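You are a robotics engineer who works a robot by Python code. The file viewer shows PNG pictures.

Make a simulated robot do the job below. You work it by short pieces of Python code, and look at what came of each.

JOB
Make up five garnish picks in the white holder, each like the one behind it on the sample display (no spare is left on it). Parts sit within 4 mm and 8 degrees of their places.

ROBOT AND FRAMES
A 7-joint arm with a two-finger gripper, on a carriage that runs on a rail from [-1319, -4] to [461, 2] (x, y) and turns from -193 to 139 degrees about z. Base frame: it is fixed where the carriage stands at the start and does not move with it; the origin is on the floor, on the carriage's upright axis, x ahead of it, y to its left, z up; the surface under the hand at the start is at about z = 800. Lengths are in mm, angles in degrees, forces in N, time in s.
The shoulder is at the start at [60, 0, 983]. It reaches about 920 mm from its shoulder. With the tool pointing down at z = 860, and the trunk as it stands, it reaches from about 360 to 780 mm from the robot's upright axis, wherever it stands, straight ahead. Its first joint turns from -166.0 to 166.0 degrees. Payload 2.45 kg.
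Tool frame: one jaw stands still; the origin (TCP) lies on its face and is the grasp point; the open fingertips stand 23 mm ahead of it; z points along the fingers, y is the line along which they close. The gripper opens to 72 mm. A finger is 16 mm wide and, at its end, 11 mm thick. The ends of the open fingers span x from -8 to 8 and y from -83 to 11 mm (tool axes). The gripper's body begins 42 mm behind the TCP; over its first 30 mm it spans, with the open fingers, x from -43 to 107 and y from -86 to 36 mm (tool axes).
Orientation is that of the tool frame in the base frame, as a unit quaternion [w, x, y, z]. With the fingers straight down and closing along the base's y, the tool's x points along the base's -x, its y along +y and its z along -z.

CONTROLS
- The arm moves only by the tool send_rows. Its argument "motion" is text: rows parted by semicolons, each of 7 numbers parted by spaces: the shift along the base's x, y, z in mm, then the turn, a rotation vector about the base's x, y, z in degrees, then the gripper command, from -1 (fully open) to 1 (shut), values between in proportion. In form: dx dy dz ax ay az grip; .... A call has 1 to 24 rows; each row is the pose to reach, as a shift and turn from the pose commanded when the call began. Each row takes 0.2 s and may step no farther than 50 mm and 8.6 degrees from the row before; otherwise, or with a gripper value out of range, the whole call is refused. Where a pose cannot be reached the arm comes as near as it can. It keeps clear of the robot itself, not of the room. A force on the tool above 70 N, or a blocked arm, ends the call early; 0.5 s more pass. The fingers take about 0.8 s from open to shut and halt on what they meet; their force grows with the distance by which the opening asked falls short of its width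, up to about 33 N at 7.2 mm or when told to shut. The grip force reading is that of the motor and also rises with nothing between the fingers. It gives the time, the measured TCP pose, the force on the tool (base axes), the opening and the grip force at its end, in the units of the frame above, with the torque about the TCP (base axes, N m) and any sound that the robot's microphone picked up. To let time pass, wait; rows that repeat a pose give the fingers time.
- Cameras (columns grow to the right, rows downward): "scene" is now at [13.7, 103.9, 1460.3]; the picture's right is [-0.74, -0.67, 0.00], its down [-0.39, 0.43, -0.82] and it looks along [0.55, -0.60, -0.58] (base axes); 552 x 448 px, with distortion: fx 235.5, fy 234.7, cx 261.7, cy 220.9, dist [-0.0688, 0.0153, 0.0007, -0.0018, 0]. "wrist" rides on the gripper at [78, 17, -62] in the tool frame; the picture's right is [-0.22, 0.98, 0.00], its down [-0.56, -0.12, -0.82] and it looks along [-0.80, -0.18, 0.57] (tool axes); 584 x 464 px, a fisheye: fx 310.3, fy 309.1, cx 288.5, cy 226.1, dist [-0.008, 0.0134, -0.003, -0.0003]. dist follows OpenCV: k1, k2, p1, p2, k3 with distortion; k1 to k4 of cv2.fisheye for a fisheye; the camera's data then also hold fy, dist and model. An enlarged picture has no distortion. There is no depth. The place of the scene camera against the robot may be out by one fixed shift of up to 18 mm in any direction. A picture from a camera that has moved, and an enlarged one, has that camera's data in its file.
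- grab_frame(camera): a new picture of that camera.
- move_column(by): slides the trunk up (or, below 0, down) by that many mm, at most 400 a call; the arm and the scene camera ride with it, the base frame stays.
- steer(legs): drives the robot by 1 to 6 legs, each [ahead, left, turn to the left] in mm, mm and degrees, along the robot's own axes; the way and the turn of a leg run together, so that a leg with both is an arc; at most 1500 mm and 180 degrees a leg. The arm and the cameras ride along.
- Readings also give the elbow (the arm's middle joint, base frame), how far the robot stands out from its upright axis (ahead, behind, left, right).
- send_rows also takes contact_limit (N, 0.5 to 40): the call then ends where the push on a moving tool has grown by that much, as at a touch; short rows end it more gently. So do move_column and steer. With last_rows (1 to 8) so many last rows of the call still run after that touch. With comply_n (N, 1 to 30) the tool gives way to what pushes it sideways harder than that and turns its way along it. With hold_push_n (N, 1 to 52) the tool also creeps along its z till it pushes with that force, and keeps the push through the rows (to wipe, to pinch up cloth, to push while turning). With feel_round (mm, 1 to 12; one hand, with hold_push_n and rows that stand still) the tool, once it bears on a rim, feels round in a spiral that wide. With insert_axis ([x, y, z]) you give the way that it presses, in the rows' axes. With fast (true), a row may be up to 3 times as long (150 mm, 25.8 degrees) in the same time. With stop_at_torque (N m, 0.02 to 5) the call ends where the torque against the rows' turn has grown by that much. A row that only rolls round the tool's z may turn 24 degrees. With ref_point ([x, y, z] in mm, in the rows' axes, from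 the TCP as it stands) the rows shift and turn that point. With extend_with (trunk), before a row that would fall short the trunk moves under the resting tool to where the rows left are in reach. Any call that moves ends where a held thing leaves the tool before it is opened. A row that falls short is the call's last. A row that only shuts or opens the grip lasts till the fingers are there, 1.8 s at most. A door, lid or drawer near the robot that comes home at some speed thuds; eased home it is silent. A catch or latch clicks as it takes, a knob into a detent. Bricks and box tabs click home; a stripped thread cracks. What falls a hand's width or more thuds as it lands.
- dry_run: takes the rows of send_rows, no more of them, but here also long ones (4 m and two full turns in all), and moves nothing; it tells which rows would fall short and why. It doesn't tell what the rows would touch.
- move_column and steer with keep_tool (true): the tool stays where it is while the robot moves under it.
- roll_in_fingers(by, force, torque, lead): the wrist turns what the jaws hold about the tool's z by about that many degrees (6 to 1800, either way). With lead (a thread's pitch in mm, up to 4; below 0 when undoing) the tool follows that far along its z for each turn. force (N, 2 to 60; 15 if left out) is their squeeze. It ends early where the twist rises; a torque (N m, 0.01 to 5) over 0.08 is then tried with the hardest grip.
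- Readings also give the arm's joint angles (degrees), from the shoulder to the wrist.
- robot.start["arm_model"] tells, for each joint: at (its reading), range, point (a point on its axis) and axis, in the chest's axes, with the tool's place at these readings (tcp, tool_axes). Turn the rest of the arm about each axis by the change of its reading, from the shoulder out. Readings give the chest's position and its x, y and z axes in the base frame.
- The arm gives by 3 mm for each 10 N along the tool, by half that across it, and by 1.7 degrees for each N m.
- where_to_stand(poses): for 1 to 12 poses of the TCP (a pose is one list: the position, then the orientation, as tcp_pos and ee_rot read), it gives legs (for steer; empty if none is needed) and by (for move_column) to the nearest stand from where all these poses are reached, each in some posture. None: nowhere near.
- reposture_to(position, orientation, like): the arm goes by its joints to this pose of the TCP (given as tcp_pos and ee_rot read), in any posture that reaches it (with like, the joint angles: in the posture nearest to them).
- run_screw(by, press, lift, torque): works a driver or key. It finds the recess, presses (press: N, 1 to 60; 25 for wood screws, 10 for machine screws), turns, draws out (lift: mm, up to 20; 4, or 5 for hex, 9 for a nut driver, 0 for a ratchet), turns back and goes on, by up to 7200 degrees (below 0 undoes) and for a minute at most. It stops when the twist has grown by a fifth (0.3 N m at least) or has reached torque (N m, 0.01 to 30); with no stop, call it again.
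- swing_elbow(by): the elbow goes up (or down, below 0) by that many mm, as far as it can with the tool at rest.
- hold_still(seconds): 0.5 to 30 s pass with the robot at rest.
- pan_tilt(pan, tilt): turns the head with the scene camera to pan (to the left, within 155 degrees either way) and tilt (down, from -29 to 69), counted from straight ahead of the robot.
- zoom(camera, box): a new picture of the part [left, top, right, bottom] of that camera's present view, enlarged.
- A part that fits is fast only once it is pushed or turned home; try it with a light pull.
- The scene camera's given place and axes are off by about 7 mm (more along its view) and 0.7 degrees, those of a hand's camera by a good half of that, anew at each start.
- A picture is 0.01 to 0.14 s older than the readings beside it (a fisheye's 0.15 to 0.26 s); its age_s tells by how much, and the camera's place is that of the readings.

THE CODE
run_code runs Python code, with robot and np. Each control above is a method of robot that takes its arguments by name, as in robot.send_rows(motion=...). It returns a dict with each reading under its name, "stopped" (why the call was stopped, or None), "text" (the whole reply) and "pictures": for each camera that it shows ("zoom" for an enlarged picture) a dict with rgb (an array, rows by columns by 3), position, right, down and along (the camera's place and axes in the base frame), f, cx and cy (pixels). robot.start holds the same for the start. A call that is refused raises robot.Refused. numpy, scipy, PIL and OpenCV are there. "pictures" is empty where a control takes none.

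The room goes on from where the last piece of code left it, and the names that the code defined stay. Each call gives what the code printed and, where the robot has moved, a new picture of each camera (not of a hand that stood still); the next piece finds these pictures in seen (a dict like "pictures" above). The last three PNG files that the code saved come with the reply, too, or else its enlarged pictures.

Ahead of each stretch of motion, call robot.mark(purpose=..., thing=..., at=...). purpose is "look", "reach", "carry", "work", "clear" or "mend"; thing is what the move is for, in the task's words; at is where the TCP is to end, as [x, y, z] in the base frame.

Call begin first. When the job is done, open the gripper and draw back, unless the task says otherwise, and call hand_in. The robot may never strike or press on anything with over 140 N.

Request:
begin()

```text
The code runs in /workdir/runs/start0.
clock: 0.0
tcp_pos: [85.6, -409.4, 1135.3]
ee_rot: [0.0, 0.0, 1.0, 0.001]
force: [0.3, -0.3, -0.4]
ft_torque: [-0.04, 0.01, 0.0]
grip_width: 71.9
grip_force: 0.1
joint angles: [71.8, 7.7, -16.6, 100.6, -22.5, 85.5, -113.8]
elbow: [79.6, -91.2, 1379.6]
trunk travel left (down, up): [-466.0, 124.0]
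robot x, y, heading: [-1.0, 3.1, 0.3]
stands out: [672.0, 1529.0, 219.0, 496.0]
chest position: [-0.4, 0.1, 983.3]
chest axes: [[1.0, 0.0, 0.0], [0.0, 1.0, 0.0], [0.0, 0.0, 1.0]]
head pan, tilt: [-47.6, 35.3]
at 0 s; pictures: scene, wrist
```

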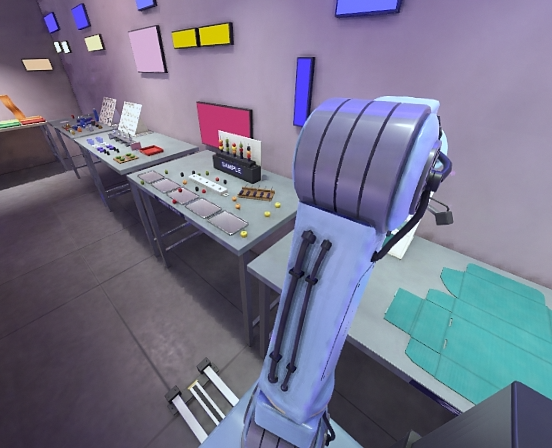

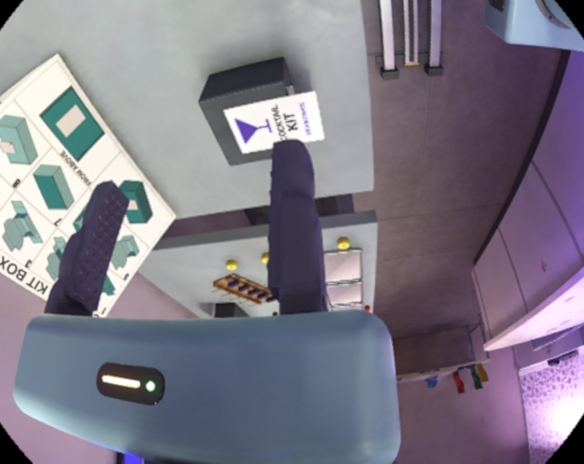

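```python
import json
from PIL import Image
print({k:v for k,v in robot.start.items() if k not in('pictures',)})
for k,v in robot.start['pictures'].items():
    print(k,{a:b for a,b in v.items() if a!='rgb'})
z=robot.zoom(camera='scene',box=[120,120,300,266])
print({a:b for a,b in z['pictures']['zoom'].items() if a!='rgb'})
z2=robot.zoom(camera='scene',box=[195,120,285,193])
z3=robot.zoom(camera='scene',box=[165,160,255,233])
```

```text
{'stopped': None, 'text': 'clock: 0.0\ntcp_pos: [85.6, -409.4, 1135.3]\nee_rot: [0.0, 0.0, 1.0, 0.001]\nforce: [0.3, -0.3, -0.4]\nft_torque: [-0.04, 0.01, 0.0]\ngrip_width: 71.9\ngrip_force: 0.1\njoint angles: [71.8, 7.7, -16.6, 100.6, -22.5, 85.5, -113.8]\nelbow: [79.6, -91.2, 1379.6]\ntrunk travel left (down, up): [-466.0, 124.0]\nrobot x, y, heading: [-1.0, 3.1, 0.3]\nstands out: [672.0, 1529.0, 219.0, 496.0]\nchest position: [-0.4, 0.1, 983.3]\nchest axes: [[1.0, 0.0, 0.0], [0.0, 1.0, 0.0], [0.0, 0.0, 1.0]]\nhead pan, tilt: [-47.6, 35.3]', 'clock': 0.0, 'tcp_pos': [85.6, -409.4, 1135.3], 'ee_rot': [0.0, 0.0, 1.0, 0.001], 'force': [0.3, -0.3, -0.4], 'ft_torque': [-0.04, 0.01, 0.0], 'grip_width': 71.9, 'grip_force': 0.1, 'joint angles': [71.8, 7.7, -16.6, 100.6, -22.5, 85.5, -113.8], 'elbow': [79.6, -91.2, 1379.6], 'trunk travel left (down, up)': [-466.0, 124.0], 'robot x, y, heading': [-1.0, 3.1, 0.3], 'stands out': [672.0, 1529.0, 219.0, 496.0], 'chest position': [-0.4, 0.1, 983.3], 'chest axes': [[1.0, 0.0, 0.0], [0.0, 1.0, 0.0], [0.0, 0.0, 1.0]], 'head pan, tilt': [-47.6, 35.3], 'arm_model': {'at': [71.81, 7.73, -16.63, 100.62, -22.46, 85.46, -113.79], 'range': [[-164.0, 164.0], [-84.0, 118.0], [-147.0, 147.0], [2.0, 147.0], [-164.0, 164.0], [-164.0, 164.0], [-172.0, 172.0]], 'point': [[60.0, 0.0, -168.4], [60.0, 0.0, 0.0], [65.1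, -15.5, 120.7], [78.0, -89.8, 397.3], [81.4, -200.2, 401.6], [85.0, -409.8, 333.4], [85.1, -409.8, 263.4]], 'axis': [[0.0, 0.0, -1.0], [0.95, 0.3122, 0.0], [0.042, -0.1278, 0.9909], [0.9988, 0.0297, -0.0385], [0.0164, -0.9508, -0.3093], [0.7924, -0.3498, -0.4998], [0.0004, -0.0002, -1.0]], 'slides': [False, False, False, False, False, False, False], 'tcp': [85.1, -409.8, 151.8], 'tool_axes': [[-1.0, 0.0005, -0.0004], [0.0005, 1.0, -0.0002], [0.0004, -0.0002, -1.0]]}}
scene {'position': array([  13.7,  103.9, 1460.3]), 'right': array([-0.7381, -0.6747,  0.    ]), 'down': array([-0.3899,  0.4266, -0.816 ]), 'along': array([ 0.5506, -0.6024, -0.578 ]), 'f': 235.5, 'cx': 261.7, 'cy': 220.9, 'fy': 234.7, 'dist': array([-0.0688,  0.0153,  0.0007, -0.0018,  0.    ]), 'model': 'radial', 'age_s': 0.05}
wrist {'position': array([   6.8, -393.7, 1195.7]), 'right': array([ 0.2169,  0.9762, -0.0022]), 'down': array([ 0.559 , -0.1224,  0.82  ]), 'along': array([ 0.8003, -0.1791, -0.5723]), 'f': 310.3, 'cx': 288.5, 'cy': 226.1, 'fy': 309.1, 'dist': array([-0.008 ,  0.0134, -0.003 , -0.0003]), 'model': 'fisheye', 'age_s': 0.201}
{'position': array([  13.7,  103.9, 1460.3]), 'right': array([-0.7381, -0.6747,  0.    ]), 'down': array([-0.3899,  0.4266, -0.816 ]), 'along': array([ 0.5506, -0.6024, -0.578 ]), 'f': 700.1, 'cx': 435.4, 'cy': 311.6, 'age_s': 0.05}
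at 0 s; pictures: 002_zoom.png, 003_zoom.png, 004_zoom.png
```

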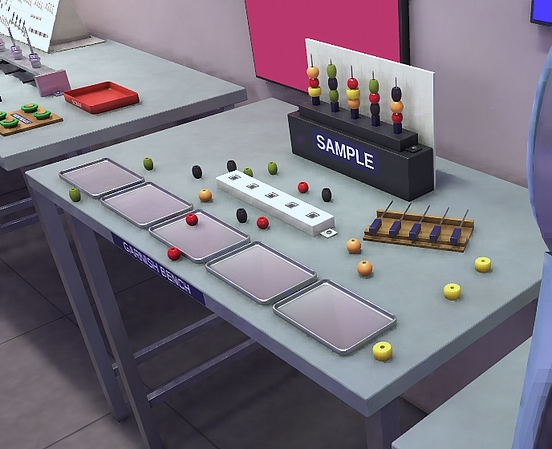

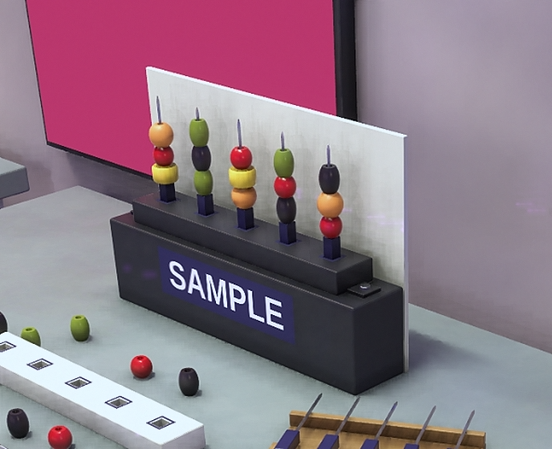

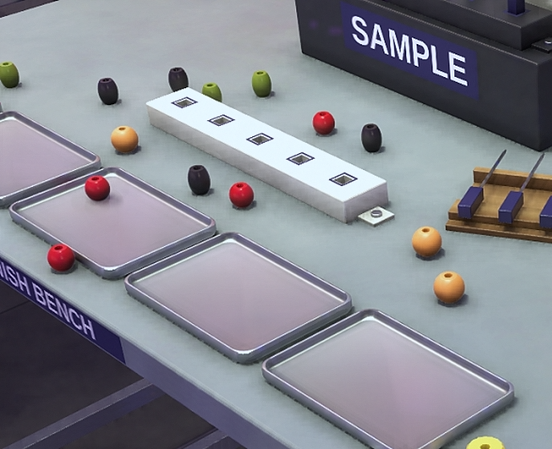

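```python
import cv2
from scipy.spatial.transform import Rotation as Rot
np.set_printoptions(precision=1,suppress=True,linewidth=150)
def ray(p,u,v):
    fx=p['f'];fy=p.get('fy',fx)
    K=np.array([[fx,0,p['cx']],[0,fy,p['cy']],[0,0,1.]])
    pt=np.array([[[u,v]]],float)
    if p.get('model')=='fisheye':
        x,y=cv2.fisheye.undistortPoints(pt,K,np.array(p['dist'],float).reshape(4,1))[0,0]
    elif p.get('model')=='radial':
        x,y=cv2.undistortPoints(pt,K,np.array(p['dist'],float))[0,0]
    else:
        x=(u-p['cx'])/fx;y=(v-p['cy'])/fy
    d=np.array(p['along'])+x*np.array(p['right'])+y*np.array(p['down'])
    return d/np.linalg.norm(d)
def onz(p,u,v,z):
    d=ray(p,u,v);o=np.array(p['position']);return o+d*(z-o[2])/d[2]
def proj(p,P):
    P=np.atleast_2d(np.array(P,float))-np.array(p['position'])
    c=np.stack([P@np.array(p['right']),P@np.array(p['down']),P@np.array(p['along'])],1)
    fx=p['f'];fy=p.get('fy',fx)
    K=np.array([[fx,0,p['cx']],[0,fy,p['cy']],[0,0,1.]])
    if p.get('model')=='fisheye':
        r=np.hypot(c[:,0],c[:,1]);th=np.arctan2(r,c[:,2]);k=p['dist']
        td=th*(1+k[0]*th**2+k[1]*th**4+k[2]*th**6+k[3]*th**8)
        s=td/np.maximum(r,1e-9)
        return np.stack([fx*s*c[:,0]+p['cx'],fy*s*c[:,1]+p['cy']],1)
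    d=np.array(p['dist'],float) if p.get('model')=='radial' else np.zeros(5)
    return cv2.projectPoints(c.reshape(-1,1,3),np.zeros(3),np.zeros(3),K,d)[0].reshape(-1,2)
p=z['pictures']['zoom']
for n,(u,v) in dict(c1=(366,405),c2=(25,172),c3=(272,99),hold0=(235,178),hold4=(314,214),rack=(418,235),yel=(382,355),gl=(74,198),gl2=(148,167),sampFL=(292,152),sampFR=(412,202),yel2=(483,268),other=(393,444)).items():
    print(n,onz(p,u,v,800))
z4=robot.zoom(camera='scene',box=[230,175,290,223])
```

```text
c1 [ 563.3 -356.2  800. ]
c2 [1700.7 -360.3  800. ]
c3 [ 1696.  -1044.9   800. ]
hold0 [1321.3 -663.3  800. ]
hold4 [1056.2 -671.1  800. ]
rack [ 840.  -750.4  800. ]
yel [ 625.8 -447.1  800. ]
gl [1488.  -375.2  800. ]
gl2 [1520.1 -563.   800. ]
sampFL [1345.6 -841.9  800. ]
sampFR [ 946.8 -844.4  800. ]
yel2 [ 670.9 -741.3  800. ]
other [ 484.  -329.7  800. ]
at 0 s; pictures: 005_zoom.png
```

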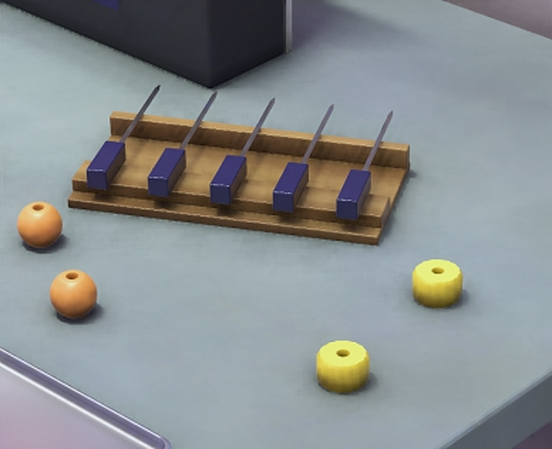

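```python
def tri(obs):
    A=np.zeros((3,3));b=np.zeros(3)
    for p,u,v in obs:
        d=ray(p,u,v);M=np.eye(3)-np.outer(d,d);A+=M;b+=M@np.array(p['position'])
    X=np.linalg.solve(A,b)
    return X,[round(float(np.linalg.norm(proj(p,X)[0]-[u,v])),1) for p,u,v in obs]
w=robot.start['pictures']['wrist']
for a,b in [((382,350),(343,243)),((483,264),(231,265)),((452,291),(265,258)),((366,402),(376,222))]:
    print(tri([(p,*a),(w,*b)]))
zz=robot.zoom(camera='wrist',box=[190,190,400,340])
```

```text
(array([ 577. , -403.7,  855.1]), [3.4, 2.2])
(array([ 619.3, -674.1,  855.5]), [2.3, 1.6])
(array([ 608.4, -585. ,  851.2]), [2.2, 1.5])
(array([ 531.4, -330. ,  840.1]), [1.8, 1.1])
at 0 s; pictures: 006_zoom.png
```

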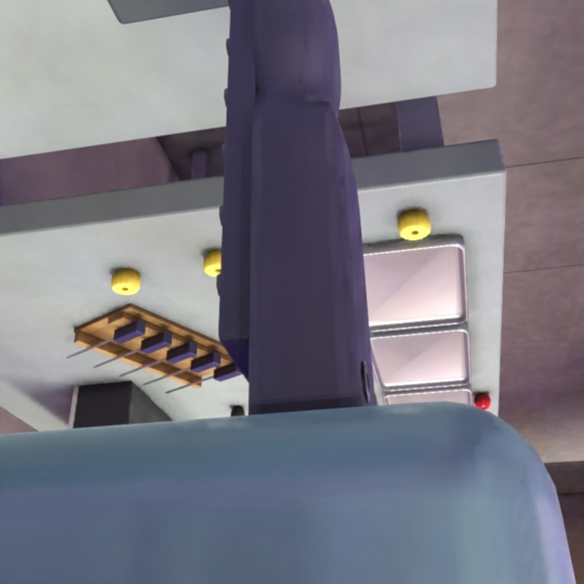

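```python
def toolR(az,pitch,roll=0):
    # az: heading of the fingers, pitch: down from level; tool x up / far side
    a=np.radians(az);q=np.radians(pitch)
    zt=np.array([np.cos(a)*np.cos(q),np.sin(a)*np.cos(q),-np.sin(q)])
    yt=np.array([np.sin(a),-np.cos(a),0.])
    xt=np.cross(yt,zt)
    return Rot.from_matrix(np.stack([xt,yt,zt],1))*Rot.from_euler('z',roll,degrees=True)
def quat(R):
    x,y,z_,w_=R.as_quat();return [float(w_),float(x),float(y),float(z_)]
def Rq(q): return Rot.from_quat([q[1],q[2],q[3],q[0]])
for n,(u,v,h) in dict(hold0=(235,178,868),hold4=(314,214,868),rack0=(372,229,865),rack4=(456,237,865),tip0=(392,203,865),tip4=(469,211,865),g1=(74,194,855),g2=(148,163,855),g3=(248,172,855),g4=(272,168,855),b1=(197,172,855),b2=(231,166,855),b3=(241,215,855),b4=(326,194,855),o1=(205,195,855),r1=(192,218,855),r2=(174,254,855),r3=(263,223,855),r4=(303,187,855)).items():
    P=onz(p,u,v,h);print(n,P,round(np.hypot(P[0]-461,P[1]-2)))
for pos,az,pit in [([1183,-582,900],-39,20),([1183,-582,900],-39,40),([946,-589,900],-50,40),([800,-660,870],-75,90),([1300,-560,870],-35,35)]:
    r=robot.where_to_stand(poses=[pos+quat(toolR(az,pit))]);print(pos,az,pit,r['text'])
```

```text
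hold0 [1186.7 -584.3  868. ] 933
hold4 [ 948.8 -591.3  868. ] 768
rack0 [ 833.6 -627.2  865. ] 731
rack4 [ 705.2 -705.6  865. ] 749
tip0 [ 879.9 -722.6  865. ] 837
tip4 [ 751.7 -795.5  865. ] 849
g1 [1382.5 -343.3  855. ] 984
g2 [1413.8 -518.1  855. ] 1086
g3 [1217.5 -634.9  855. ] 989
g4 [1197.2 -680.9  855. ] 1004
b1 [1295.9 -563.2  855. ] 1008
b2 [1269.6 -628.7  855. ] 1025
b3 [1066.3 -512.5  855. ] 794
b4 [1017.8 -676.7  855. ] 878
o1 [1189.  -514.1  855. ] 892
r1 [1123.  -444.6  855. ] 799
r2 [1030.6 -353.   855. ] 671
r3 [1010.4 -521.2  855. ] 759
r4 [1076.1 -666.4  855. ] 908
[1183, -582, 900] -39 20 legs: None
by: None
[1183, -582, 900] -39 40 legs: None
by: None
[946, -589, 900] -50 40 legs: [[458.6, 1.5, 0.0]]
by: 0.0
[800, -660, 870] -75 90 legs: [[458.6, 1.5, 0.0], [0.0, 0.0, -30.0]]
by: 100.0
[1300, -560, 870] -35 35 legs: None
by: None
at 0 s; pictures: scene, wrist
```

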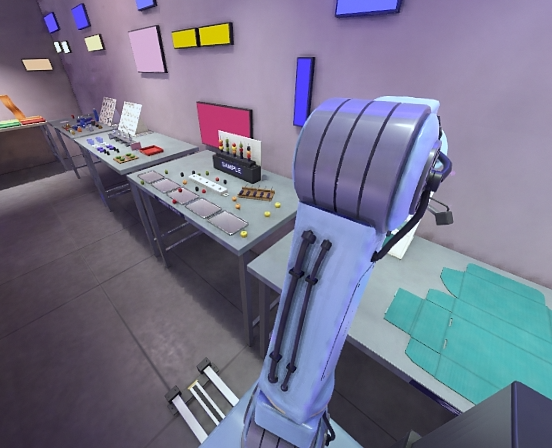

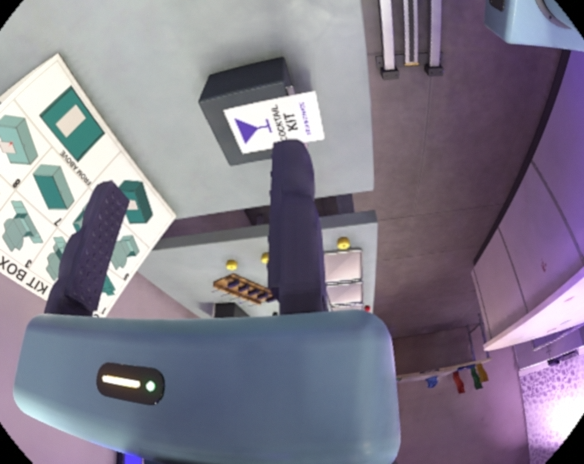

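```python
robot.mark(purpose='look',thing='benches along the rail',at=[85.6,-409.4,1135.3])
r=robot.pan_tilt(pan=-130,tilt=30)
print(r['text'])
```

```text
clock: 2.0
tcp_pos: [85.6, -409.4, 1135.3]
ee_rot: [0.0, 0.0, 1.0, 0.001]
force: [0.1, 0.3, 0.4]
ft_torque: [0.0, -0.01, -0.03]
grip_width: 71.9
grip_force: 0.1
joint angles: [71.8, 7.7, -16.6, 100.6, -22.5, 85.5, -113.8]
elbow: [79.6, -91.2, 1379.6]
trunk travel left (down, up): [-466.0, 124.0]
robot x, y, heading: [-1.0, 3.1, 0.3]
stands out: [672.0, 1529.0, 219.0, 496.0]
chest position: [-0.4, 0.1, 983.3]
chest axes: [[1.0, 0.0, 0.0], [0.0, 1.0, 0.0], [0.0, 0.0, 1.0]]
head pan, tilt: [-130.0, 30.0]
at 2 s; pictures: scene, wrist
```

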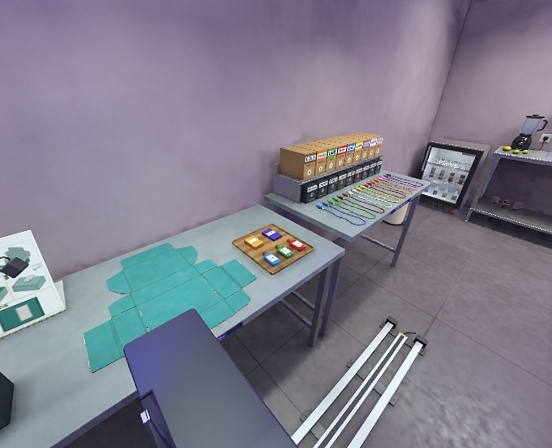

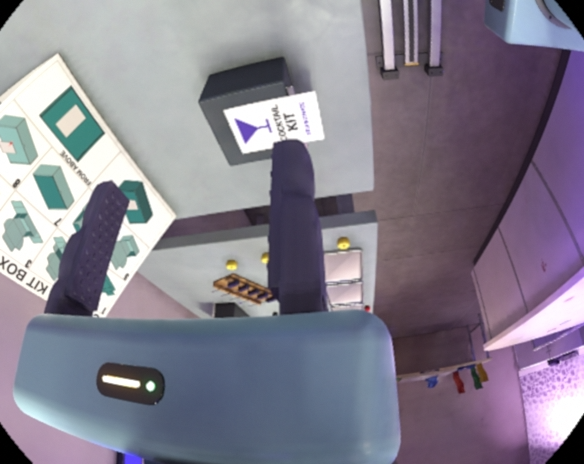

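```python
PIC={}
PIC['s0']=robot.start['pictures']['scene'];PIC['w0']=w
robot.mark(purpose='reach',thing='garnish bench',at=[547,-410,1135])
r=robot.pan_tilt(pan=-18,tilt=38)
r=robot.steer(legs=[[463,0,0]])
print(r['text'])
PIC['s1']=robot.grab_frame(camera='scene')['pictures']['scene']
PIC['w1']=robot.grab_frame(camera='wrist')['pictures']['wrist']
```

```text
clock: 7.2
tcp_pos: [546.4, -408.6, 1133.8]
ee_rot: [0.0, -0.003, 1.0, 0.001]
force: [0.0, 1.0, 0.0]
ft_torque: [0.01, 0.01, 0.01]
grip_width: 71.9
grip_force: 0.0
joint angles: [71.8, 7.7, -16.6, 100.6, -22.5, 85.5, -113.8]
elbow: [537.8, -89.3, 1380.0]
trunk travel left (down, up): [-466.0, 124.0]
robot x, y, heading: [457.8, 1.3, 0.4]
stands out: [218.0, 1987.0, 222.0, 496.0]
chest position: [458.4, 1.9, 982.4]
chest axes: [[1.0, 0.0063, -0.0001], [-0.0063, 1.0, 0.0001], [0.0001, -0.0001, 1.0]]
head pan, tilt: [-17.9, 38.0]
at 7 s; pictures: scene, wrist
```

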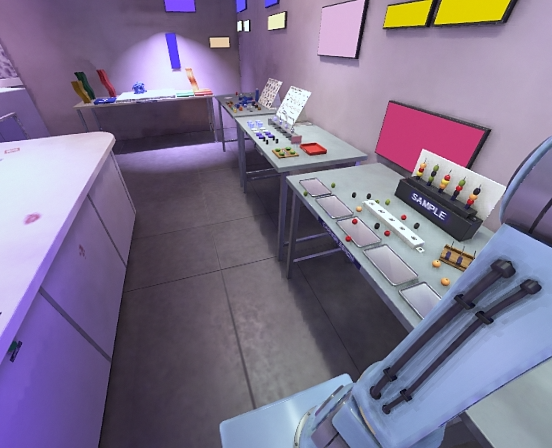

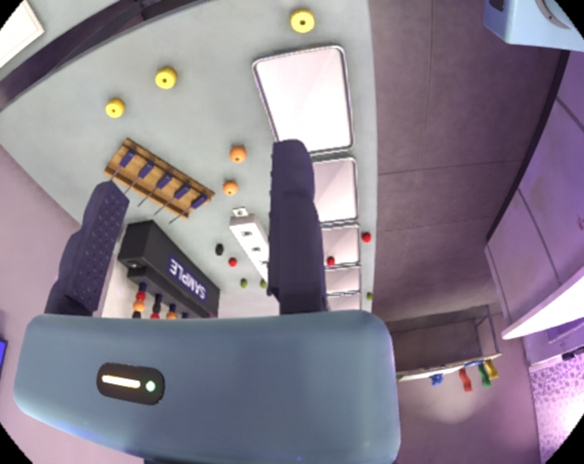

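```python
def Z(name,cam,box):
    q=robot.zoom(camera=cam,box=box)['pictures']['zoom'];PIC[name]=q;return q
Z('s1a','scene',[315,165,445,270]);Z('w1a','wrist',[85,110,275,300]);Z('w1b','wrist',[200,190,390,330])
for k in('s1a','w1a','w1b'):print({a:b for a,b in PIC[k].items() if a!='rgb'},PIC[k]['rgb'].shape)
```

```text
{'position': array([ 498.8,  153.2, 1455.3]), 'right': array([-0.3, -1. ,  0. ]), 'down': array([-0.6,  0.2, -0.8]), 'along': array([ 0.8, -0.2, -0.6]), 'f': 937.1, 'cx': -213.2, 'cy': 239.4, 'age_s': 0.03} (449, 552, 3)
{'position': array([ 467.9, -392.1, 1194.8]), 'right': array([0.2, 1. , 0. ]), 'down': array([ 0.6, -0.1,  0.8]), 'along': array([ 0.8, -0.2, -0.6]), 'f': 753.8, 'cx': 616.8, 'cy': 360.0, 'age_s': 0.181} (584, 584, 3)
{'position': array([ 467.9, -392.1, 1194.8]), 'right': array([0.2, 1. , 0. ]), 'down': array([ 0.6, -0.1,  0.8]), 'along': array([ 0.8, -0.2, -0.6]), 'f': 885.6, 'cx': 270.5, 'cy': 184.8, 'age_s': 0.181} (584, 584, 3)
at 7 s; pictures: 020_zoom.png, 021_zoom.png, 022_zoom.png
```

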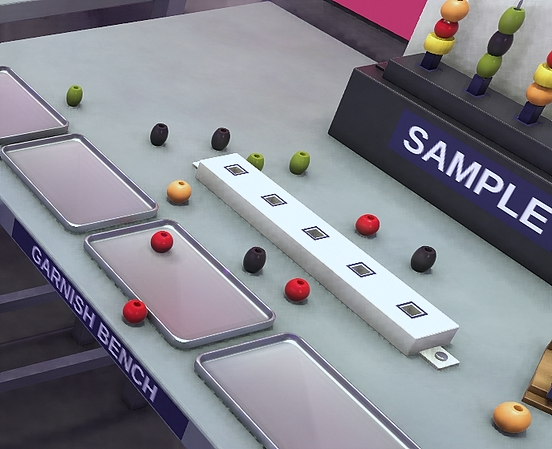

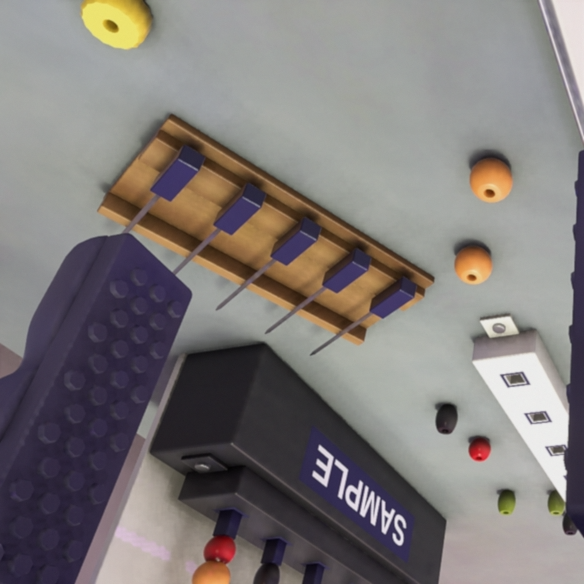

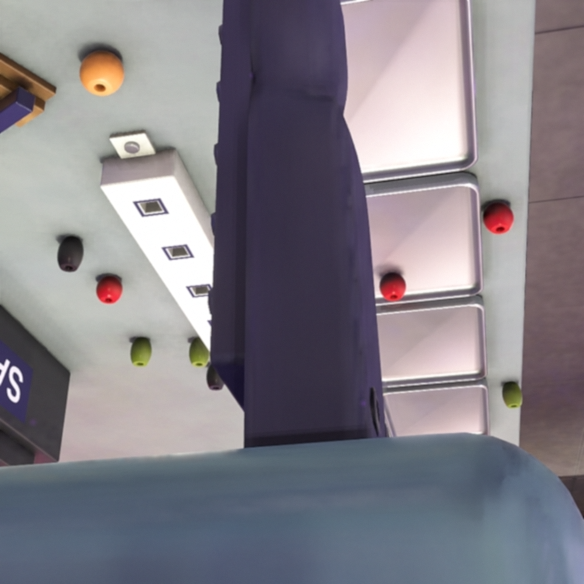

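```python
PIC['s0a']=z['pictures']['zoom'];PIC['s0b']=z2['pictures']['zoom'];PIC['s0c']=z3['pictures']['zoom'];PIC['s0d']=z4['pictures']['zoom']
OBS={
'h4':[('s0c',344,179),('s1a',411,310),('w1b',151,207)],
'h3':[('s0c',301,158),('s1a',361,269),('w1b',178,252)],
'h2':[('s0c',259,139),('s1a',315,233),('w1b',201,290)],
'h1':[('s0c',220,120),('s1a',274,200)],
'h0':[('s0c',184,102),('s1a',236,170)],
'b4':[('s0c',371,138),('s1a',423,259),('w1b',70,254)],
'r4':[('s0c',323,123),('s1a',368,224),('w1b',109,290)],
'g4':[('s0c',261,84),('s1a',299,162),('w1b',141,352)],
'g3':[('s0c',211,95),('s1a',255,164),('w1b',199,352)],
'b2':[('s0c',178,80),('s1a',220,139),('w1b',215,376)],
'b1':[('s0c',107,91),('s1a',159,135)],
'g2':[('s0c',8,74),('s1a',74,96)],
'o1':[('s0c',124,139),('s1a',179,191)],
'b3':[('s0c',199,179),('s1a',254,260)],
'r3':[('s0c',241,195),('s1a',297,289)],
'r1':[('s0c',97,187),('s1a',161,241),('w1b',392,287)],
'r2':[('s0c',61,257),('s1a',135,312),('w1b',498,218)],
'g1':[('s0a',74,194),('w1b',512,395)],
'o2':[('s0c',427,241),('s1a',512,418),('w1b',102,73)],
'o3':[('s0c',449,287),('w1a',491,180)],
'y1':[('s0d',437,283),('w1a',117,15)],
'y2':[('s0d',342,366),('w1',166,78)],
'y3':[('s0a',382,350),('w1',302,21)],
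'tip0':[('s0d',160,85),('w1a',310,355)],
'tip1':[('s0d',217,91),('w1a',265,334)],
'tip2':[('s0d',275,97),('w1a',216,310)],
}
for k,o in OBS.items():
    X,e=tri([(PIC[a],u,v) for a,u,v in o]);print(k,X,e,round(np.hypot(X[0]-458.4,X[1]-1.9)))
AM=robot.start['arm_model']
def fk(q):
    T=np.eye(4);pts=[]
    for i in range(7):
        a=np.array(AM['axis'][i]);a=a/np.linalg.norm(a);P=np.array(AM['point'][i])
        pts.append(T[:3,:3]@P+T[:3,3])
        Ri=Rot.from_rotvec(a*np.radians(q[i]-AM['at'][i])).as_matrix()
        M=np.eye(4);M[:3,:3]=Ri;M[:3,3]=P-Ri@P;T=T@M
    return T[:3,:3]@np.array(AM['tcp'])+T[:3,3],T[:3,:3]@np.array(AM['tool_axes']).T,pts
for q4 in [2,6,10,14,18,25,35,50]:
    q=list(AM['at']);q[3]=q4;pts=fk(q)[2];print(q4,np.linalg.norm(pts[5]-pts[1]))
```

```text
h4 [ 925.4 -572.3  879.9] [1.5, 5.5, 9.3] 740
h3 [ 985.6 -572.7  879.7] [1.7, 5.8, 9.4] 780
h2 [1046.5 -572.8  878.3] [2.4, 5.7, 8.9] 822
h1 [1104.6 -570.8  883.6] [2.6, 2.5] 863
h0 [1165.3 -572.1  882.5] [2.3, 2.1] 911
b4 [ 990.1 -657.4  867.9] [1.7, 5.7, 8.7] 847
r4 [1054.4 -651.9  865.1] [1.8, 6.3, 8.6] 885
g4 [1171.8 -666.2  865.5] [1.7, 5.9, 8.1] 977
g3 [1182.2 -614.2  866.7] [2.9, 5.9, 8.9] 951
b2 [1243.7 -616.2  863.7] [2.7, 5.0, 7.8] 999
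b1 [1269.  -549.7  870.3] [2.4, 2.1] 980
g2 [1383.2 -505.3  869.2] [2.1, 1.8] 1055
o1 [1165.7 -503.1  868.4] [2.9, 2.6] 869
b3 [1042.1 -500.9  869.5] [1.9, 1.8] 770
r3 [ 994.9 -511.9  867. ] [3.0, 2.8] 743
r1 [1094.6 -430.9  866.4] [2.8, 5.0, 8.4] 769
r2 [1014.4 -347.7  863. ] [3.4, 4.6, 8.4] 657
g1 [1358.4 -335.3  859.9] [2.9, 5.4] 961
o2 [ 805.2 -560.2  870.1] [1.1, 5.2, 8.9] 661
o3 [ 733.6 -520.   873.5] [2.3, 3.2] 590
y1 [ 603.8 -652.2  874. ] [2.2, 3.2] 670
y2 [ 592.7 -566.6  869.8] [0.1, 0.0] 584
y3 [ 569.3 -398.7  867.7] [1.1, 1.4] 416
tip0 [ 837.4 -686.6  895.9] [3.7, 3.0] 786
tip1 [ 802.8 -697.6  900.4] [2.0, 1.8] 780
tip2 [ 768.9 -708.8  904.3] [0.3, 0.2] 776
2 731.2888137786601
6 733.0798453564636
10 733.9887587038902
14 734.0144055045614
18 733.1567533593873
25 729.5343120465279
35 719.7036550533683
50 694.8604085212012
at 7 s; pictures: none, as the robot has not moved
```

```python
from scipy.optimize import least_squares
def camR(p):
    M=np.stack([p['right'],p['down'],p['along']],1).astype(float)
    U,_,Vt=np.linalg.svd(M);return U@Vt
CAL={'w':np.zeros(6),'s':np.zeros(6)}
def corr(p,kind,c=None,extra=None):
    c=CAL[kind] if c is None else c
    M=camR(p);q=dict(p)
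    pos=np.array(p['position'])+M@c[:3]
    M2=M@Rot.from_rotvec(np.radians(c[3:6])).as_matrix()
    if extra is not None:
        pos=pos+extra[:3];M2=Rot.from_rotvec(np.radians(extra[3:])).as_matrix()@M2
    q['position']=pos;q['right'],q['down'],q['along']=M2.T
    return q
def nrm(p,u,v):
    d=camR(p).T@ray(p,u,v);return d/np.linalg.norm(d)
OBS['y1']+=[('w0',231,265)];OBS['y3']+=[('w0',343,243)]
def bundle(OBS,flat=[],verbose=True):
    names=list(OBS);views=sorted({a[:2] if not a[2:3].isdigit() else a[:3] for o in OBS.values() for a,_,_ in o})
    vid=lambda a:views.index(a[:2] if not a[2:3].isdigit() else a[:3])
    X0=np.array([tri([(PIC[a],u,v) for a,u,v in OBS[n]])[0] for n in names])
    rows=[(i,a,vid(a),nrm(PIC[a],u,v),PIC[a]['f']) for i,n in enumerate(names) for a,u,v in OBS[n]]
    Ms={a:camR(PIC[a]) for _,a,_,_,_ in rows}
    nv=len(views)
    def res(x):
        cw,cs,sh=x[:6],x[6:12],x[12:15];ex=x[15:15+6*nv].reshape(nv,6);X=x[15+6*nv:].reshape(-1,3)
        out=[cw[:3]/2.5,cw[3:]/0.3,cs[:3]/4,cs[3:]/0.45,sh/8,(ex[:,:3]/0.5).ravel(),(ex[:,3:]/0.08).ravel()]
        Rw=Rot.from_rotvec(np.radians(cw[3:])).as_matrix();Rs=Rot.from_rotvec(np.radians(cs[3:])).as_matrix()
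        Re=Rot.from_rotvec(np.radians(ex[:,3:])).as_matrix()
        for i,a,k,d,f in rows:
            M=Ms[a];isw=a[0]=='w'
            pos=PIC[a]['position']+M@(cw if isw else cs)[:3]+ex[k,:3]+(0 if isw else sh)
            c=(Re[k]@M@(Rw if isw else Rs)).T@(X[i]-pos);c/=np.linalg.norm(c)
            out.append(np.cross(c,d)*f/0.8)
        for grp,s in flat:
            zz=np.array([X[names.index(n),2] for n in grp]);out.append((zz-zz.mean())/s)
        return np.concatenate(out)
    s=least_squares(res,np.concatenate([np.zeros(15+6*nv),X0.ravel()]),loss='soft_l1',f_scale=2,x_scale='jac')
    x=s.x;X=x[15+6*nv:].reshape(-1,3)
    cov=np.linalg.inv(s.jac.T@s.jac);sd=np.sqrt(np.diag(cov))
    if verbose:
        print('cost',s.cost,'cw',x[:6].round(2).tolist(),'cs',x[6:12].round(2).tolist(),'sh',x[12:15])
        for i,n in enumerate(names):print(n,X[i],sd[15+6*nv+3*i:][:3],round(np.hypot(X[i,0]-458.4,X[i,1]-1.9)))
    return dict(zip(names,X)),x[:15]
PT,cal=bundle(OBS,flat=[(['h0','h1','h2','h3','h4'],0.3),(['b1','b2','b3','b4','g1','g2','g4'],0.7),(['r2','r3','r4'],0.7),(['y1','y2','y3'],0.7),(['o1','o2','o3'],0.7),(['tip0','tip1','tip2'],0.5)])
```

```text
cost 11.635401985219513 cw [-0.08, 0.59, -0.15, -0.32, 0.22, 0.04] cs [0.54, -0.0, 2.43, 0.07, -0.24, 0.03] sh [-2.2  1.4 -6.1]
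h4 [ 931.3 -571.9  873.8] [3.7 3.6 3.3] 744
h3 [ 991.6 -571.9  873.9] [4.  3.7 3.3] 783
h2 [1051.4 -571.1  873.8] [4.2 3.8 3.4] 825
h1 [1111.4 -570.6  873.9] [4.6 4.  3.4] 868
h0 [1171.2 -570.8  873.9] [4.9 4.2 3.4] 914
b4 [ 997.3 -658.   861.3] [4.3 4.2 3.6] 852
r4 [1061.2 -651.6  859.2] [4.6 4.3 3.4] 889
g4 [1177.2 -664.3  861.2] [5.3 4.6 3.7] 980
g3 [1187.5 -612.1  862.6] [5.4 4.4 3.8] 953
b2 [1247.2 -612.9  861. ] [5.6 4.5 3.7] 1000
b1 [1276.1 -548.6  861.3] [5.7 4.5 3.7] 986
g2 [1389.3 -502.9  861.3] [6.4 4.5 3.7] 1059
o1 [1169.4 -500.2  861.1] [4.9 4.  3.4] 870
b3 [1046.5 -499.1  861.2] [4.3 3.9 3.6] 773
r3 [ 998.6 -509.7  859.1] [4.1 3.8 3.4] 744
r1 [1098.5 -428.1  862.7] [4.4 3.6 3.5] 771
r2 [1018.1 -344.9  859.2] [3.8 3.4 3.3] 658
g1 [1359.4 -332.4  861.2] [6.2 4.1 3.7] 961
o2 [ 812.7 -562.   861.3] [3.3 3.4 3.3] 666
o3 [ 746.  -525.6  861.2] [3.1 3.2 3.4] 601
y1 [ 614.6 -664.1  858.7] [2.9 3.5 3.3] 684
y2 [ 600.1 -572.   858.3] [2.9 3.3 3.3] 591
y3 [ 574.  -399.3  858.5] [2.8 2.9 3.3] 418
tip0 [ 870.9 -712.3  871.3] [5.  5.2 4.3] 825
tip1 [ 840.  -729.7  871.3] [4.8 5.4 4.3] 825
tip2 [ 808.4 -746.9  871.4] [4.6 5.5 4.3] 827
at 7 s; pictures: none, as the robot has not moved
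```

```python
def ik(pos,R,q0,chest,wq=1e-3,pref=None):
    cp,cR=chest
    pl=cR.T@(np.array(pos)-cp);Rl=cR.T@R.as_matrix()
    lo,hi=np.array(AM['range']).T
    pref=np.array(q0) if pref is None else pref
    def f(q):
        P,M,_=fk(q)
        return np.concatenate([P-pl,Rot.from_matrix(M@Rl.T).as_rotvec()*200,wq*(q-pref)])
    s=least_squares(f,np.clip(q0,lo+.01,hi-.01),bounds=(lo,hi))
    return s.x,np.linalg.norm(s.fun[:3]),np.linalg.norm(s.fun[3:6])/200*57.3
def chest_of(r): return np.array(r['chest position']),np.array(r['chest axes']).T
ST=r
print(ST['tcp_pos'])
def rowsto(poses,grip=-1):
    P0=np.array(ST['tcp_pos']);R0=Rq(ST['ee_rot'])
    return '; '.join(' '.join('%.2f'%v for v in [*(np.array(P)-P0),*(R*R0.inv()).as_rotvec(degrees=True),grip]) for P,R in poses)
ax=np.array([458.4,1.9])
for pit in (15,25,35):
  for d in (700,720,728,733):
    R=toolR(0,pit);W=np.array([ax[0]+60+d,ax[1],982.]);P=W+R.apply([0,0,181.6])
    t=robot.dry_run(motion=rowsto([(np.array([1000,-300,1050.]),toolR(-40,60)),(P,R)]))
    print(pit,d,t['text'])
```

```text
[546.4, -408.6, 1133.8]
15 700 every row is in reach
15 720 every row is in reach
15 728 every row is in reach
15 733 every row is in reach
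25 700 every row is in reach
25 720 every row is in reach
25 728 every row is in reach
25 733 every row is in reach
35 700 every row is in reach
35 720 every row is in reach
35 728 every row is in reach
35 733 every row is in reach
at 7 s; pictures: scene, wrist
```

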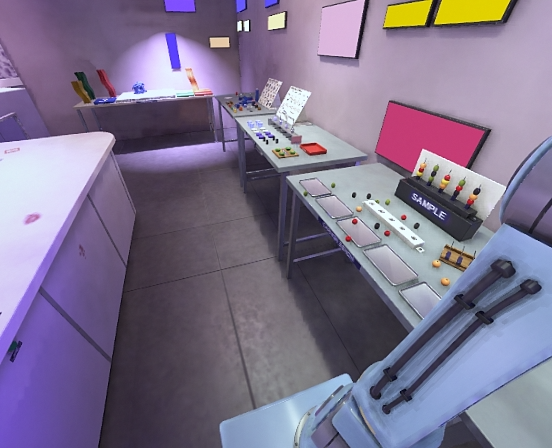

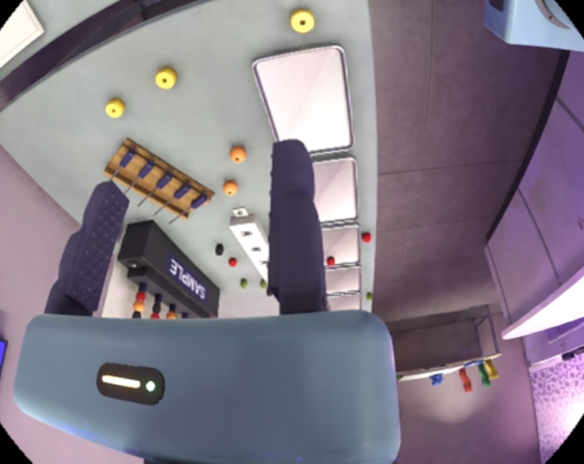

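```python
for d in (735,737,740,745,760):
    R=toolR(0,25);W=np.array([ax[0]+60+d,ax[1],982.]);P=W+R.apply([0,0,181.6])
    t=robot.dry_run(motion=rowsto([(np.array([1000,-300,1050.]),toolR(-40,60)),(P,R)]))
    print(d,t['text'])
print([k for k in t.keys()])
ch=(np.array([460,2,982.]),Rot.from_euler('z',-40,degrees=True).as_matrix())
rng=np.random.default_rng(0)
def sols(P,R,ch,n=25):
    out=[]
    lo,hi=np.array(AM['range']).T
    for i in range(n):
        q0=rng.uniform(lo,hi)*0.8;q0[0]=rng.uniform(-40,40);q0[1]=rng.uniform(20,80);q0[2]=rng.uniform(-60,60);q0[3]=60
        q,e,ea=ik(P,R,q0,ch)
        if e<1 and ea<.5: out.append(q)
    return sorted(out,key=lambda q:(np.sign(q[5]),q[2]))
for P,R in [([1000,-510,880],toolR(-43,35)),([1165,-571,980],toolR(-39,35)),([820,-620,885],toolR(-61,105))]:
    print(P)
    for q in sols(P,R,ch,14):print('  ',q,ch[0]+ch[1]@fk(q)[2][3])
```

```text
735 every row is in reach
737 every row is in reach
740 would fall short: row 2 (row 2: joint 7 at its end (1 is at the shoulder); short by 7.0 mm and 1.0 degrees; no clear posture reaches the last pose from here; with extend_with the robot looks for a place from which the rows are in reach)
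745 would fall short: row 2 (row 2: joint 7 at its end (1 is at the shoulder); short by 13.0 mm and 1.0 degrees; no clear posture reaches the last pose from here; with extend_with the robot looks for a place from which the rows are in reach)
760 would fall short: row 2 (row 2: joint 7 at its end (1 is at the shoulder); short by 34.0 mm and 3.0 degrees; no clear posture reaches the last pose from here; with extend_with the robot looks for a place from which the rows are in reach)
['stopped', 'text', 'would fall short', 'pictures']
[1000, -510, 880]
   [-38.3  97.5 -98.5  99.1 -13.2 -82.5 -37.9] [907.9 -86.3 934.5]
   [-38.   80.  -79.4  99.1 -25.  -65.4 -62.3] [ 905.4  -88.2 1045.4]
   [-37.8  79.2 -78.5  99.1 -25.5 -64.5 -63.4] [ 904.4  -89.2 1050.5]
   [ -18.8   52.4  -34.7   99.1  -26.   -33.3 -118.5] [ 815.8 -180.2 1204.8]
   [  -8.8   48.5  -19.    99.1  -15.8  -27.4 -141. ] [ 780.1 -217.  1223.9]
   [ 14.3  47.9  15.3  99.1  21.7 -25.6 162.5] [ 704.3 -295.5 1226.7]
   [ 24.   51.   30.2  99.1  36.8 -29.9 141.3] [ 670.7 -330.4 1211.7]
   [ 25.6  51.8  32.8  99.1  39.  -31.  138.1] [ 664.7 -336.6 1207.9]
   [ 29.7  54.2  39.6  99.1  44.3 -34.2 130.2] [ 649.  -352.9 1195.8]
   [ 35.2  58.6  49.5  99.1  50.5 -39.8 120. ] [ 626.2 -376.6 1172.1]
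   [-34.   68.1 -64.8  99.1 122.2  52.7  71.6] [ 883.  -111.  1118.1]
   [-10.1  48.8 -20.9  99.1 148.6  27.9  27.6] [ 784.3 -212.6 1222.3]
   [  23.8   50.9   29.9   99.1 -158.7   29.8  -53.4] [ 671.5 -329.5 1212.2]
[1165, -571, 980]
   [-20.4  82.6 -93.9  43.5 -50.3 -57.1 -17.8] [ 872.1 -207.3 1037.2]
   [-19.9  76.6 -76.7  43.5 -67.1 -48.7 -23.4] [ 866.  -207.8 1067.3]
   [  -2.8   62.5   -5.5   43.5 -164.   -22.3   -0.6] [ 804.5 -267.8 1135.8]
   [  3.   62.8  11.9  43.5 164.  -23.   18.6] [ 787.9 -288.6 1134.5]
   [  5.1  63.3  18.5  43.5 153.2 -24.3  25.1] [ 782.  -296.4 1132.1]
   [ 10.3  65.7  35.8  43.5 129.4 -29.8  38.1] [ 767.6 -316.7 1120.9]
   [-12.   65.6 -35.1  43.5  49.9  29.6 142.2] [ 833.4 -235.5 1121.4]
   [ -5.5  62.9 -13.8  43.5  19.4  23.4 159.2] [ 812.6 -258.2 1133.8]
   [ -3.9  62.6  -8.9  43.5  10.9  22.7 164.3] [ 807.8 -263.9 1135.1]
   [ -2.3  62.5  -4.   43.5   2.   22.2 169.8] [ 803.  -269.6 1135.9]
   [   3.4   62.9   13.1   43.5  -29.7   23.3 -172. ] [ 786.8 -290.  1134. ]
   [   9.3   65.1   32.2   43.5  -60.6   28.5 -158.7] [ 770.5 -312.6 1123.8]
   [  15.5   70.8   58.    43.5  -93.    39.5 -153.9] [ 753.8 -339.6 1096.1]
[820, -620, 885]
   [   8.9   71.4  -46.8   39.3 -100.5 -116.7   23.4] [ 743.1 -351.3 1086.7]
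   [  13.7   68.   -27.3   39.3 -120.4 -111.4   26.4] [ 722.3 -360.6 1102.3]
   [  38.1   77.2   69.6   39.3  164.  -127.    64.9] [ 623.4 -419.3 1059.2]
   [  38.1   77.2   69.6   39.3  164.  -127.    64.9] [ 623.4 -419.3 1059.2]
   [  38.1   77.2   69.6   39.3  164.  -127.    64.9] [ 623.4 -419.3 1059.2]
   [  38.6   78.8   75.2   39.3  160.9 -130.3   67.9] [ 621.2 -421.5 1051.2]
   [  5.2  77.3 -70.2  39.3  16.1 127.2 113.6] [ 761.6 -344.9 1058.3]
   [  6.5  74.5 -59.9  39.3  10.  122.  118.8] [ 754.6 -347.  1071.8]
   [ 26.   66.8  14.6  39.3 -48.  109.5 149. ] [ 672.4 -386.8 1108. ]
at 7 s; pictures: scene, wrist
```

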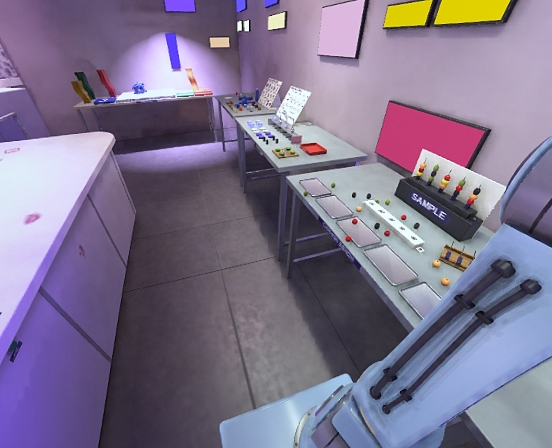

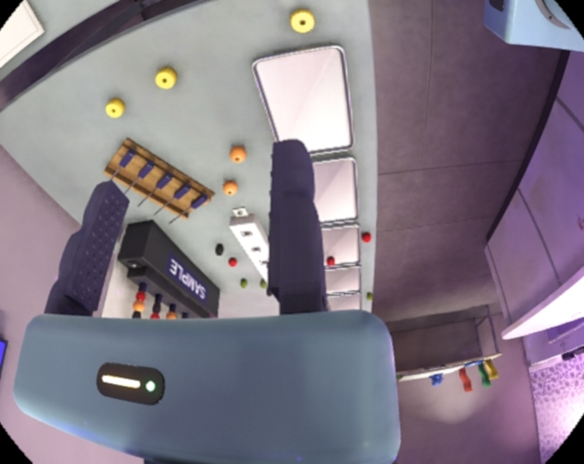

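```python
robot.mark(purpose='reach',thing='garnish bench',at=[546,-409,1134])
r=robot.steer(legs=[[0,0,-38]],keep_tool=True)
print(r['text']);ST=r
PIC['s2']=robot.grab_frame(camera='scene')['pictures']['scene']
print({a:b for a,b in PIC['s2'].items() if a!='rgb'})
```

```text
clock: 12.9
tcp_pos: [546.1, -408.6, 1133.9]
ee_rot: [-0.002, 0.0, 1.0, -0.001]
force: [0.2, 0.0, -0.6]
ft_torque: [-0.02, -0.02, 0.0]
grip_width: 71.9
grip_force: 0.1
joint angles: [47.9, 2.5, 1.8, 106.7, -24.6, 83.9, -107.8]
elbow: [511.3, -92.1, 1387.3]
trunk travel left (down, up): [-466.0, 124.0]
robot x, y, heading: [459.3, 1.1, -37.8]
stands out: [384.0, 1643.0, 227.0, 1316.0]
chest position: [458.6, 1.9, 982.4]
chest axes: [[0.7915, -0.6112, 0.0], [0.6112, 0.7915, 0.0001], [0.0, -0.0001, 1.0]]
head pan, tilt: [-17.9, 38.0]
{'position': array([ 583.9,   95.8, 1455.3]), 'right': array([-0.8, -0.6, -0. ]), 'down': array([-0.3,  0.5, -0.8]), 'along': array([ 0.4, -0.7, -0.6]), 'f': 235.5, 'cx': 261.7, 'cy': 220.9, 'fy': 234.7, 'dist': array([-0.1,  0. ,  0. , -0. ,  0. ]), 'model': 'radial', 'age_s': 0.024}
at 13 s; pictures: scene, wrist
```

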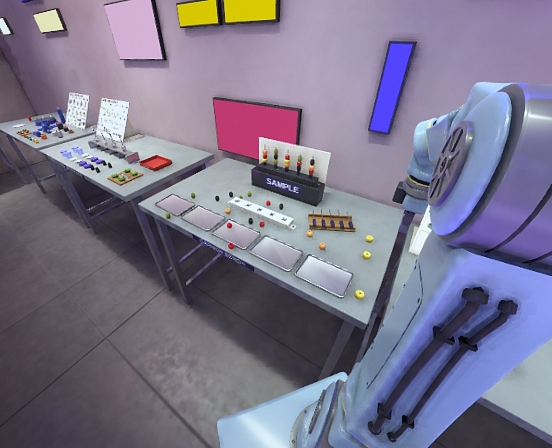

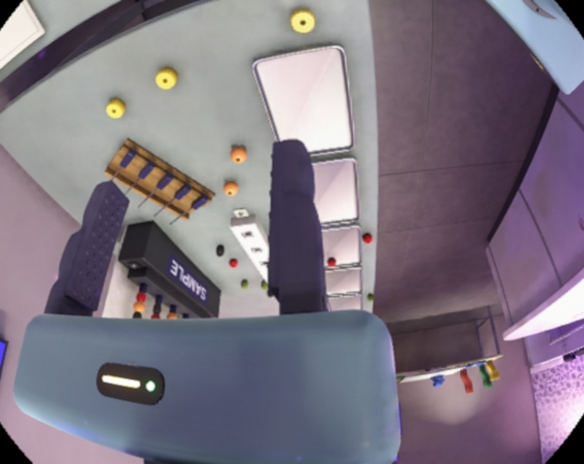

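```python
Z('s2g','scene',[365,135,465,235]);Z('s2s','scene',[248,133,338,206]);Z('s2a','scene',[205,175,297,250])
q=PIC['s2g'];Rt=Rq(ST['ee_rot']);T0=np.array(ST['tcp_pos'])
for t in ([0,0,0],[0,0,23],[0,36,-42],[-43,36,-42],[-43,36,-72],[-18,36,-42],[-18,-86,-42],[0,0,-181]):
    print(t,proj(q,T0+Rt.apply(t)))
```

```text
[0, 0, 0] [[215.8 407.3]]
[0, 0, 23] [[199.3 441.2]]
[0, 36, -42] [[237.5 377.4]]
[-43, 36, -42] [[138.1 347.1]]
[-43, 36, -72] [[159.4 294.4]]
[-18, 36, -42] [[194.9 364.4]]
[-18, -86, -42] [[233.8 254.7]]
[0, 0, -181] [[386.6  55.9]]
at 13 s; pictures: 045_zoom.png, 046_zoom.png, 047_zoom.png
```

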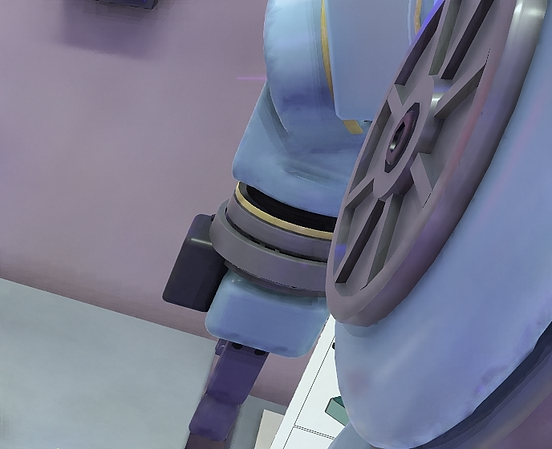

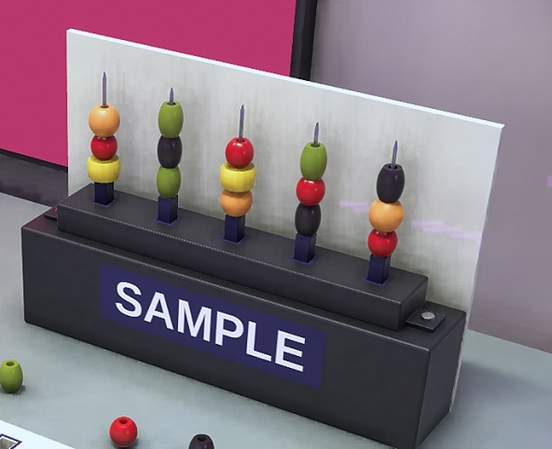

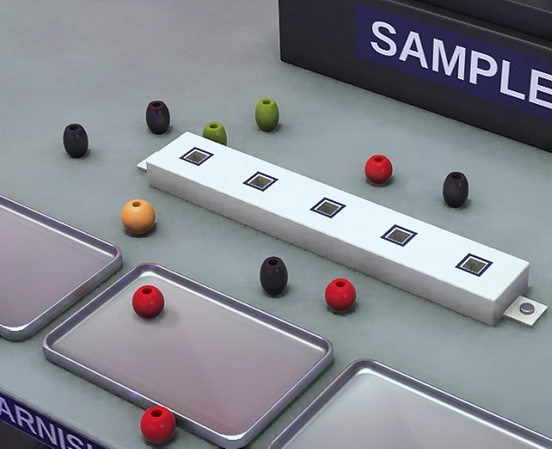

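```python
Z('s2r','scene',[302,200,362,249]);Z('w2r','wrist',[98,130,222,235]);Z('s2h','scene',[262,200,302,232])
```

```text
at 13 s; pictures: 048_zoom.png, 049_zoom.png, 050_zoom.png
```

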